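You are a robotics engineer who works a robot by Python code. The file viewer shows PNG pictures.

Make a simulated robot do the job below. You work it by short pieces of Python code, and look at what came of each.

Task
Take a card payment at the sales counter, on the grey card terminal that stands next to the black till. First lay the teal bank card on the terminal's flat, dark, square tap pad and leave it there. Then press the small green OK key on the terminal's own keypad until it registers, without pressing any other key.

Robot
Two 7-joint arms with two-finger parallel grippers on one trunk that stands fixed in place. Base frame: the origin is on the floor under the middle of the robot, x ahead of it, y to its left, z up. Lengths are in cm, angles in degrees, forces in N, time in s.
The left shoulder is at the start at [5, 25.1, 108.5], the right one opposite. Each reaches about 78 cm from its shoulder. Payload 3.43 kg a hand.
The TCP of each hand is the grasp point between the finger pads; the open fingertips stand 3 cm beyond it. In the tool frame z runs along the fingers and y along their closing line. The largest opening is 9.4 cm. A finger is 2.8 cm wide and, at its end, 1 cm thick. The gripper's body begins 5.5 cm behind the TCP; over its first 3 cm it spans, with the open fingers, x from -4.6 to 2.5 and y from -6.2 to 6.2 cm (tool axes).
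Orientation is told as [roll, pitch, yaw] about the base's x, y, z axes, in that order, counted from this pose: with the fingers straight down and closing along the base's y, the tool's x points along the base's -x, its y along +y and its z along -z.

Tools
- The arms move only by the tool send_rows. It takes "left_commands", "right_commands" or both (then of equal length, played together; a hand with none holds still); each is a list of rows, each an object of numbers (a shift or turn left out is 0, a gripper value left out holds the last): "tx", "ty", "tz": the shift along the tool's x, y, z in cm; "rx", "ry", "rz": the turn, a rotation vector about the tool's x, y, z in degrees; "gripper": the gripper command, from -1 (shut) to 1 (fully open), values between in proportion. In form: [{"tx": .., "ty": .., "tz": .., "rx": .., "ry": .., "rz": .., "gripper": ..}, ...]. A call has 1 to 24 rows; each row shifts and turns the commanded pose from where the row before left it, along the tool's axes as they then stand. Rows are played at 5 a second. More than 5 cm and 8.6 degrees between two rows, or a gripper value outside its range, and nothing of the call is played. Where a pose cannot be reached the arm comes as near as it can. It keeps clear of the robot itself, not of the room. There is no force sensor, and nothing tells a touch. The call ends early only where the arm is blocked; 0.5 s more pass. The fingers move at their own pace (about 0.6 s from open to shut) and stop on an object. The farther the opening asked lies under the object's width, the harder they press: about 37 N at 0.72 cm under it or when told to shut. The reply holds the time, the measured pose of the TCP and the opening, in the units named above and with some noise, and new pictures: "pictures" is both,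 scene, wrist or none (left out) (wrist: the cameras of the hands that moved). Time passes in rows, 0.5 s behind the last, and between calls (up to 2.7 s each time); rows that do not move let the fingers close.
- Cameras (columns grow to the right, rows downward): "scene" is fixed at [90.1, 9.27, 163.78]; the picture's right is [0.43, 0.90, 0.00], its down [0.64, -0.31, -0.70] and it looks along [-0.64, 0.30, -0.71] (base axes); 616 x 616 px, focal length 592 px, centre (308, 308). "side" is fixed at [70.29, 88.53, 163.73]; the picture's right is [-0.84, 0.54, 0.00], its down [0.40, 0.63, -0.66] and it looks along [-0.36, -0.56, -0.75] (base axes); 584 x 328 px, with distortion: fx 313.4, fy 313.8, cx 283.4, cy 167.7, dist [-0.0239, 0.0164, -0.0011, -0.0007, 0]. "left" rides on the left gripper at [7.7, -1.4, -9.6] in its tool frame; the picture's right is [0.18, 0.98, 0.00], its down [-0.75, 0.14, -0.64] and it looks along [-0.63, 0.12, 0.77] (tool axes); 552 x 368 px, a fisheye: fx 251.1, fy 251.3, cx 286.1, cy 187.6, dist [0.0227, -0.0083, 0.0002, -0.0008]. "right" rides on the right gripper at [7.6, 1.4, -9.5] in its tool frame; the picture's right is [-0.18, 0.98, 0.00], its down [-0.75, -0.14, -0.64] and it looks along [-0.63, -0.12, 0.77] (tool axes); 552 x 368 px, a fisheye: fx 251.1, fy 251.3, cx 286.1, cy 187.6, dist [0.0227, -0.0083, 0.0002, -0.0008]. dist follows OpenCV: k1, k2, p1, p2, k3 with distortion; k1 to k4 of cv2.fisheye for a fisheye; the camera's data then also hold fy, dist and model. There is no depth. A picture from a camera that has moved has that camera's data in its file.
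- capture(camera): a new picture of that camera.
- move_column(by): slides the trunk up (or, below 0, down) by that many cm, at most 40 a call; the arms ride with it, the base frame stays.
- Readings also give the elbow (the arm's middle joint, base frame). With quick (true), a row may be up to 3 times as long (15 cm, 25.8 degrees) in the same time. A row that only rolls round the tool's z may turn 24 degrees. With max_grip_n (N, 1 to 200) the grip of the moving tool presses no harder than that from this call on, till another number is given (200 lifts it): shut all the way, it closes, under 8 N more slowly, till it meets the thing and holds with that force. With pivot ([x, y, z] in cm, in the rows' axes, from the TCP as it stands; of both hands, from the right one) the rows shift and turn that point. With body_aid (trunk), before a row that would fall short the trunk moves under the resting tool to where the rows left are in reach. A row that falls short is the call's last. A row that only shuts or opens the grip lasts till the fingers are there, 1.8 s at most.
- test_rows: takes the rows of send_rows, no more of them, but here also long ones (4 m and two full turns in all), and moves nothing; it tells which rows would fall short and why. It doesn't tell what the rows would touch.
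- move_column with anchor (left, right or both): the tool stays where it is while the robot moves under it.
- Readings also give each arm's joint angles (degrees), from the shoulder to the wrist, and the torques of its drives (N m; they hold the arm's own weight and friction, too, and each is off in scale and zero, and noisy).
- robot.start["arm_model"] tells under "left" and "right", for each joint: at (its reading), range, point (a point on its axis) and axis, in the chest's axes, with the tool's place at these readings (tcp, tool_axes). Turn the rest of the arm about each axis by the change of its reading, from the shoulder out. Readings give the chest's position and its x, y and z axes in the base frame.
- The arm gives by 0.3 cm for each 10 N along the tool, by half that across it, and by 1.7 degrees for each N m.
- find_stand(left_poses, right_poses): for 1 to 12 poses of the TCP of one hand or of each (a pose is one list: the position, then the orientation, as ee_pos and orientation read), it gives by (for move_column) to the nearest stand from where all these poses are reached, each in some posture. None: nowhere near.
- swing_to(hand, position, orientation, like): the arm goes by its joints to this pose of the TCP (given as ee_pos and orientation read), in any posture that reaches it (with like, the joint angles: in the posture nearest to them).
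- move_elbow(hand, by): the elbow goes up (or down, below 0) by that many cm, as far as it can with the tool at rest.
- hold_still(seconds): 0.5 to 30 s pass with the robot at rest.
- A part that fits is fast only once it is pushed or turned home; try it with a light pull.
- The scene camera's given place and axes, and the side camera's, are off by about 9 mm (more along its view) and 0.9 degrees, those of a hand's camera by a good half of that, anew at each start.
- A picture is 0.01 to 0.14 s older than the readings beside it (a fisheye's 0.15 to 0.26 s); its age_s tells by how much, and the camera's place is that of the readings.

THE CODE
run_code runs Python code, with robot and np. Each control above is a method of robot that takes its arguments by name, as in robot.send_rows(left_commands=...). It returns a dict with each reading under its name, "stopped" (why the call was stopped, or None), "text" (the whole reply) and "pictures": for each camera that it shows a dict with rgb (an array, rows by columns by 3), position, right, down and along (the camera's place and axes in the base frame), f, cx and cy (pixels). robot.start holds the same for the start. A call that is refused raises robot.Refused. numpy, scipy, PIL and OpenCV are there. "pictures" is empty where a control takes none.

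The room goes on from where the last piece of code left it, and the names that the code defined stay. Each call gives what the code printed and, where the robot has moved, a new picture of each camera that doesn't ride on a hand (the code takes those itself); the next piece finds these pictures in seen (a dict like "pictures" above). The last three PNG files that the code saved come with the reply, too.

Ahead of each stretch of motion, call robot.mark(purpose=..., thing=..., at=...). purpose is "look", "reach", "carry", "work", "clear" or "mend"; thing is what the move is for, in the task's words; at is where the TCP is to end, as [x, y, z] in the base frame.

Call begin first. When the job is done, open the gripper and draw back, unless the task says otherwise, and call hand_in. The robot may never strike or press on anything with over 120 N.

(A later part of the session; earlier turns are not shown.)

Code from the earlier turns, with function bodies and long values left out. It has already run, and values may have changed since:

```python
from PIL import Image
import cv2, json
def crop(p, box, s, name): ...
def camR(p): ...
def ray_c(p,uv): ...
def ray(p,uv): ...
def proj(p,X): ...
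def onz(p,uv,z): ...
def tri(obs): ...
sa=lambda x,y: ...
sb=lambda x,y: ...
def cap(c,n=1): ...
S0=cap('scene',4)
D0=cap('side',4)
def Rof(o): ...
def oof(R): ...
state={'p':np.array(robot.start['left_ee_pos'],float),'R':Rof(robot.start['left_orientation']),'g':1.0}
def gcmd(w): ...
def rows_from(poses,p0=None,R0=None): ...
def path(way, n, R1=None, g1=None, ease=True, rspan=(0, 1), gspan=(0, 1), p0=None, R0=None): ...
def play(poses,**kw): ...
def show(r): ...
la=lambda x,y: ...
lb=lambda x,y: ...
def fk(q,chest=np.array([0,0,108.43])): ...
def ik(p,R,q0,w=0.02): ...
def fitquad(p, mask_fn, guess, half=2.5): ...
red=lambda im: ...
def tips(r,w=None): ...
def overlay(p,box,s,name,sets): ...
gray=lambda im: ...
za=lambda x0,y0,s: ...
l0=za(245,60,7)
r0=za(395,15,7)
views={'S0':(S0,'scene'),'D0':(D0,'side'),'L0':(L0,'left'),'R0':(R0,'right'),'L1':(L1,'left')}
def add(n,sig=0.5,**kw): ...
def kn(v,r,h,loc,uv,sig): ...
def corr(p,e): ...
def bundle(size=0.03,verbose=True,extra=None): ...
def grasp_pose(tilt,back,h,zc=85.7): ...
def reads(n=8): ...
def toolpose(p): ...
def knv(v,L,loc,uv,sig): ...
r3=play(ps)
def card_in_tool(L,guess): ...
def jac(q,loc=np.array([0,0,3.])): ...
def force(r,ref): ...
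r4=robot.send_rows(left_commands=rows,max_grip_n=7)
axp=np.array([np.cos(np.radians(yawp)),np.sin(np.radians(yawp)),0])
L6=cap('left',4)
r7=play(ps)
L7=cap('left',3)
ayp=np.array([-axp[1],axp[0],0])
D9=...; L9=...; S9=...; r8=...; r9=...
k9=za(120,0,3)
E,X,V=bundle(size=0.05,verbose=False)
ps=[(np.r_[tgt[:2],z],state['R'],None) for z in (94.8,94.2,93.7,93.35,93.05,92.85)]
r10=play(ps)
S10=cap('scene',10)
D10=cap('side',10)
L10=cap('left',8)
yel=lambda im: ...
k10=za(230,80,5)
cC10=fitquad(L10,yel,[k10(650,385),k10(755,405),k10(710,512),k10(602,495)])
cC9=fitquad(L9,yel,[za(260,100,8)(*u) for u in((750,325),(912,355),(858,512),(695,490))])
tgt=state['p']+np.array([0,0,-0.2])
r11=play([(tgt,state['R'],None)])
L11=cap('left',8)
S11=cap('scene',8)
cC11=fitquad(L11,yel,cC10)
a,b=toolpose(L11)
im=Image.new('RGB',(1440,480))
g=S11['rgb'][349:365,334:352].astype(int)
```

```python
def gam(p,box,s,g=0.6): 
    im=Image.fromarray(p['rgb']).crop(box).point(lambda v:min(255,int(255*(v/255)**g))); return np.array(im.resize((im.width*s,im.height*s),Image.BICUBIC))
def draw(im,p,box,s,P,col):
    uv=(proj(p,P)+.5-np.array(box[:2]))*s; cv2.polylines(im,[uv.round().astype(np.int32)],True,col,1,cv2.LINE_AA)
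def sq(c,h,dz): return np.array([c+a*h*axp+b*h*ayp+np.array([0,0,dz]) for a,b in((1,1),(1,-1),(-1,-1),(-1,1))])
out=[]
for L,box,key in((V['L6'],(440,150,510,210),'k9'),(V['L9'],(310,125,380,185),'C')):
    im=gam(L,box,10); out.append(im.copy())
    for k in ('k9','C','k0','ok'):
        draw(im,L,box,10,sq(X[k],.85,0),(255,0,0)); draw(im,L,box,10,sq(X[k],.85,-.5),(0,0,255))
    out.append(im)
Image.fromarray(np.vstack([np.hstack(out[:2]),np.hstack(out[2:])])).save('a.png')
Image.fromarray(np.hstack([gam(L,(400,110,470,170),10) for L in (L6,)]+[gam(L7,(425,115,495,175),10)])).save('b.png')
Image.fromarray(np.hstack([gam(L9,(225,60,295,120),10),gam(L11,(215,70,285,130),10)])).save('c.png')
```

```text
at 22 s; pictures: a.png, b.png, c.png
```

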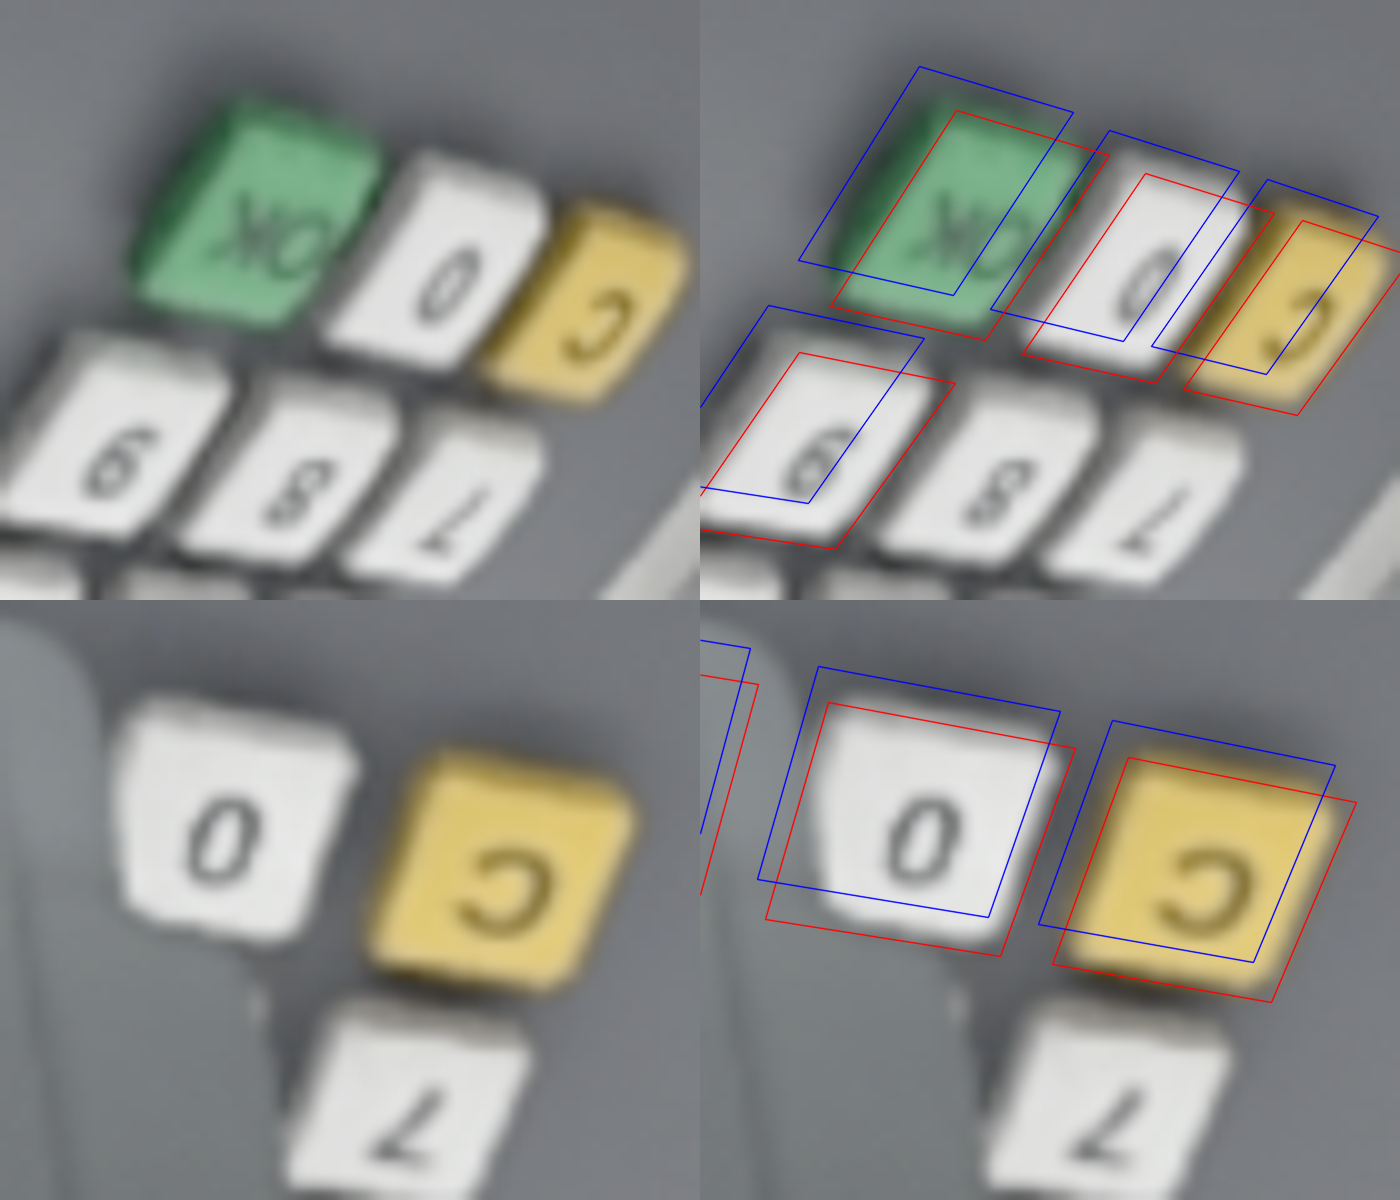

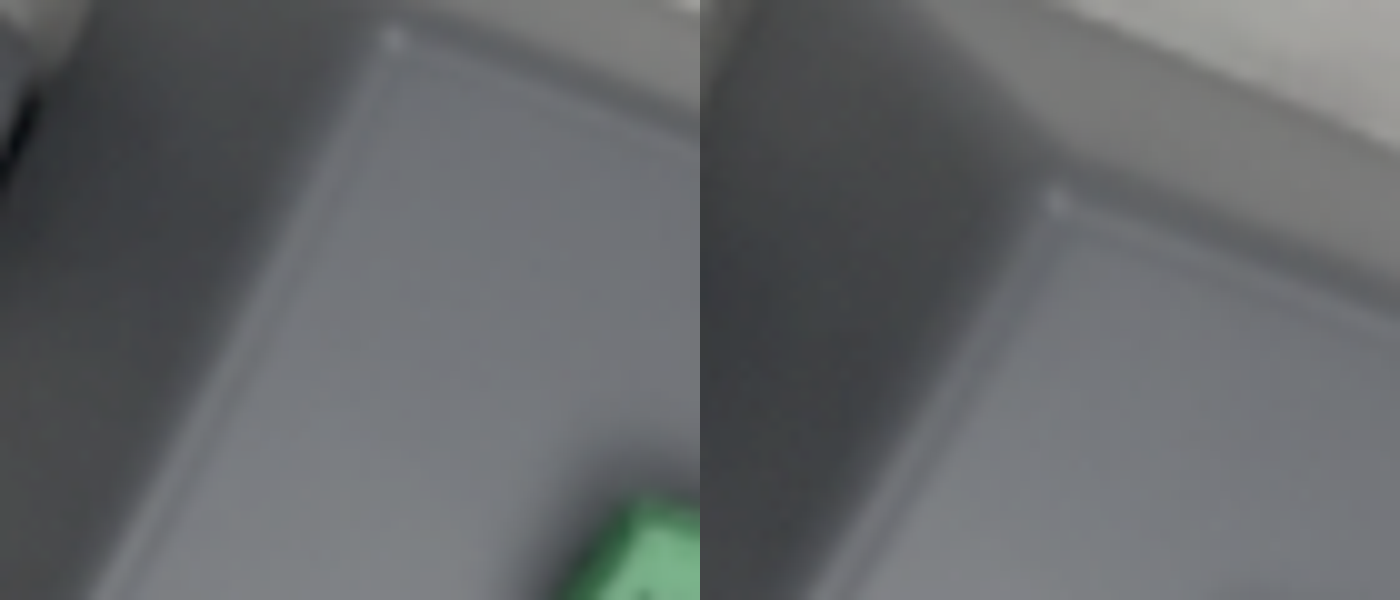

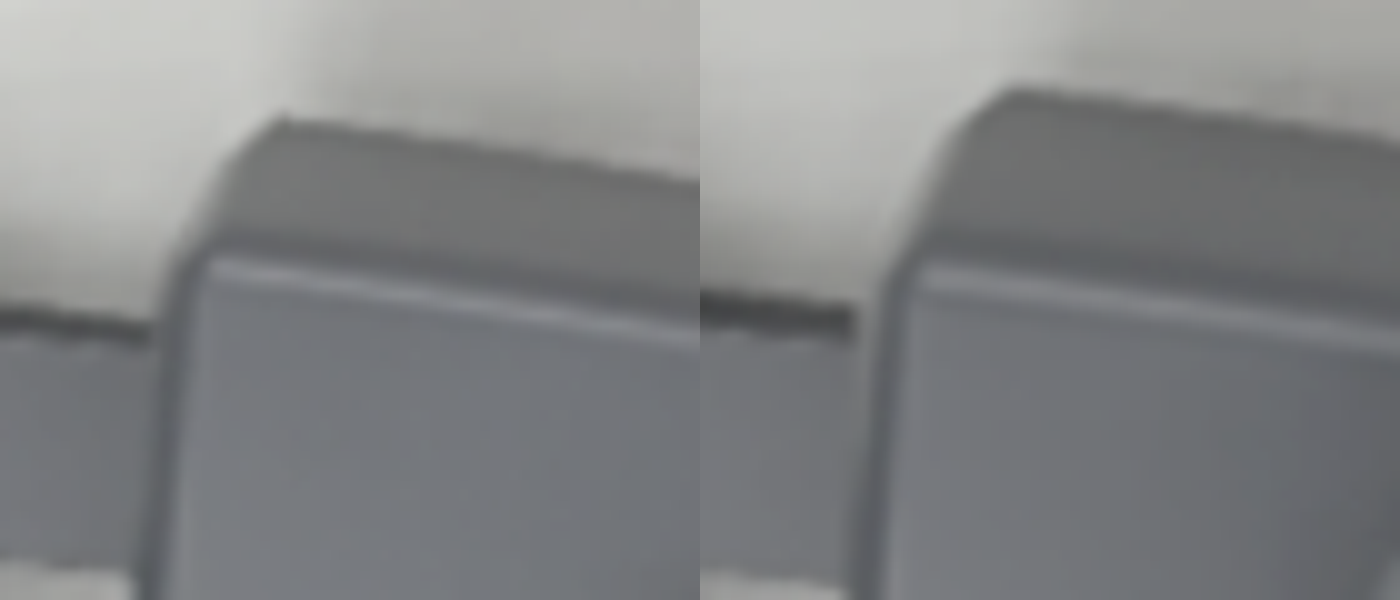

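```python
views['L7']=(L7,'left'); views['L11']=(L11,'left')
add('bodyc',0.5,L6=za(400,110,10)(394,38),L7=za(425,115,10)(357,203),L9=za(225,60,10)(215,268),L11=za(215,70,10)(225,272))
k7=za(150,30,3)
add('ok',0.6,L7=k7(1003,503)); add('k0',0.6,L7=k7(1055,513)); add('C',0.6,L7=k7(1098,520)); add('k9',0.6,L7=k7(948,570))
add('C',0.5,L11=k10(681,458))
add('pad4',0.8,L7=k7(186,153)); add('pad1',0.8,L7=k7(736,250)); add('pad2',0.8,L7=k7(566,604)); add('pad1',0.8,L9=k9(292,246)); add('pad2',0.8,L9=k9(280,572))
knv('L11',L11,[1.35,0,3],k10(361,229),0.8)
dS=fitquad(S0,lambda im:im[...,1],[sa(524,247),sa(600,262),sa(546,450),sa(469,429)],half=1.8); dD=fitquad(D0,lambda im:im[...,1],[sb(495,282),sb(487,330),sb(304,298),sb(315,252)],half=1.8)
for i in range(4): add('disp%d'%i,0.4,S0=dS[i],D0=dD[i])
add('disp0',0.6,L0=l0(965,505),R0=r0(867,447)); add('disp3',0.6,L0=l0(678,658),R0=r0(668,670)); add('disp2',0.6,L0=l0(723,725),R0=r0(703,729))
E,X,V=bundle(size=0.05,verbose=False)
for k in ['ok','C','bodyc','pad1','c0','note1']+['disp%d'%i for i in range(4)]: print(k,X[k])
def tipz(v,L):
    a,b=toolpose(L); Lc=corr(L,E[2]); return (V[v]['position']+camR(V[v]).T@camR(Lc)@(a+3*b[:,2]-Lc['position']))
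print('tip at stop',tipz('L11',L11),'tip on pad',tipz('L7',L7))
```

```text
ok [36.48 40.52 90.39]
C [33.51 43.49 90.39]
bodyc [37.21 35.57 89.53]
pad1 [39.7  34.26 86.87]
c0 [42.38 64.52 85.9 ]
note1 [44.15 72.49 85.82]
disp0 [38.42 52.62 90.08]
disp1 [40.53 54.85 89.93]
disp2 [47.71 47.69 90.06]
disp3 [45.59 45.46 90.14]
tip at stop [36.28 39.74 90.21] tip on pad [45.64 32.94 87.2 ]
at 22 s; pictures: none, as the robot has not moved
```

```python
end=np.array([32.5,37.5,110.0])
ps=path([state['p']+np.array([0,0,8.0]),state['p']+np.array([0,0,13.0]),end],10,g1=1.0,gspan=(0.25,0.8))
t=robot.test_rows(left_commands=rows_from(ps))['text']; print(t)
if 'every row' in t:
    robot.mark(purpose='clear',thing='green OK key',at=[float(v) for v in end])
    r12=play(ps)
    L12=cap('left',3); crop(L12,(0,0,552,368),2,'a.png')
    S12=cap('scene',4); crop(S12,(280,280,580,490),4,'b.png')
```

```text
every row is in reach
t 24.1 stopped None | pos [32.53, 37.31, 109.97] cmd [ 32.5  37.5 110. ] | ori [-0.1, -0.1, 44.8] cmd [ 0.  0. 45.] | w 9.38
   q [-1.3, 120.6, 23.8, 111.0, -53.5, 97.1, -104.9] tau [5.36, 7.22, 4.99, -3.25, 0.02, -0.03, -0.03] elbow [7.37, 50.12, 124.15] chest [0.0, -0.03, 108.31]
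at 24 s; pictures: scene, side, a.png, b.png
```

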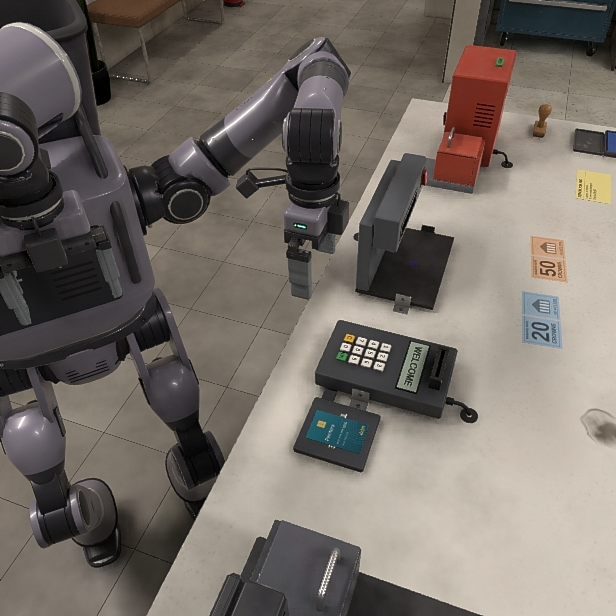

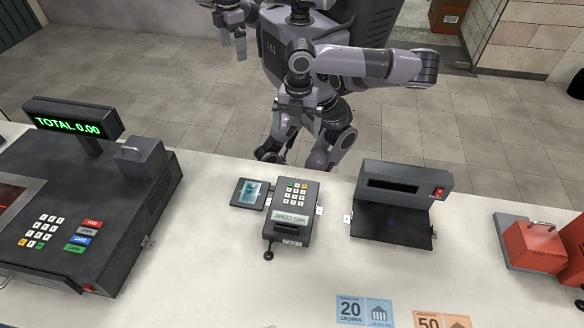

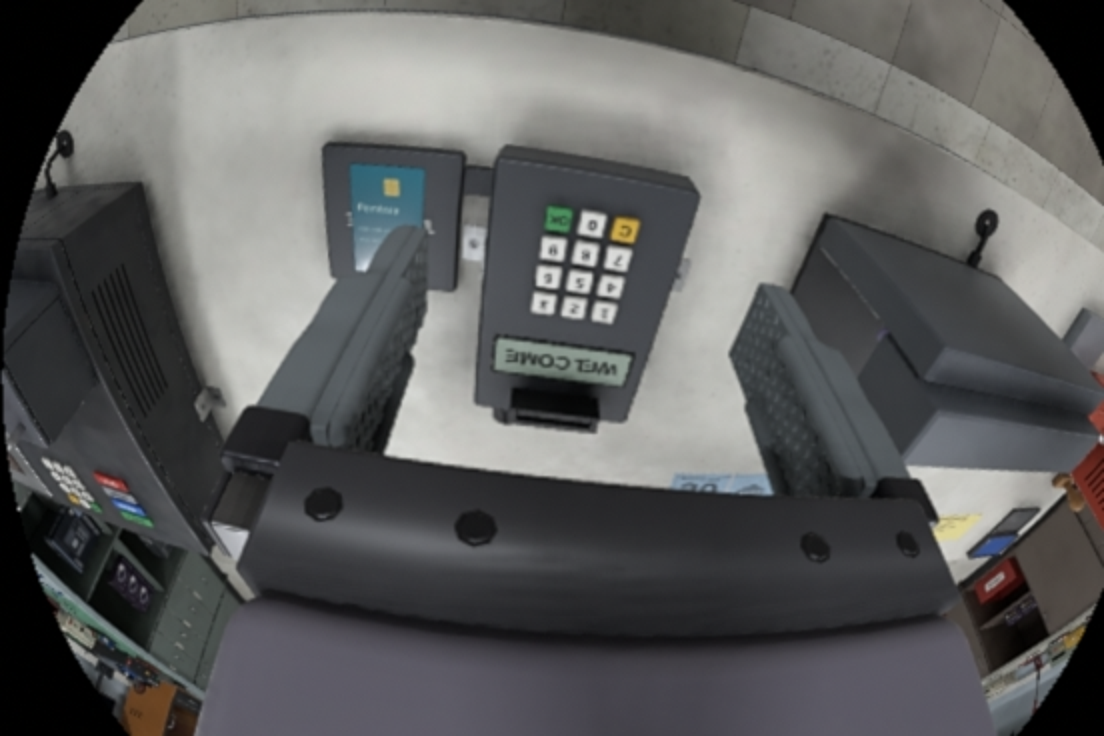

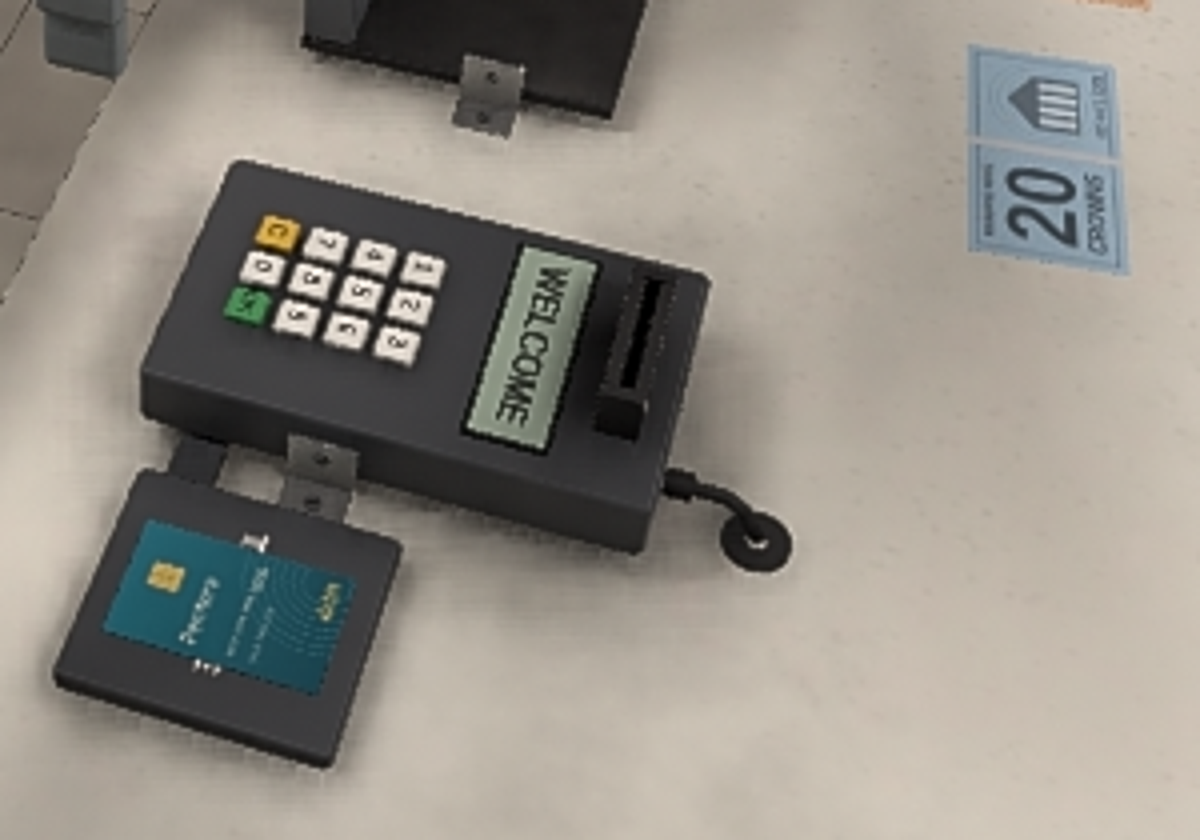

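Request:
hand_in()

```text
Handed in.
```

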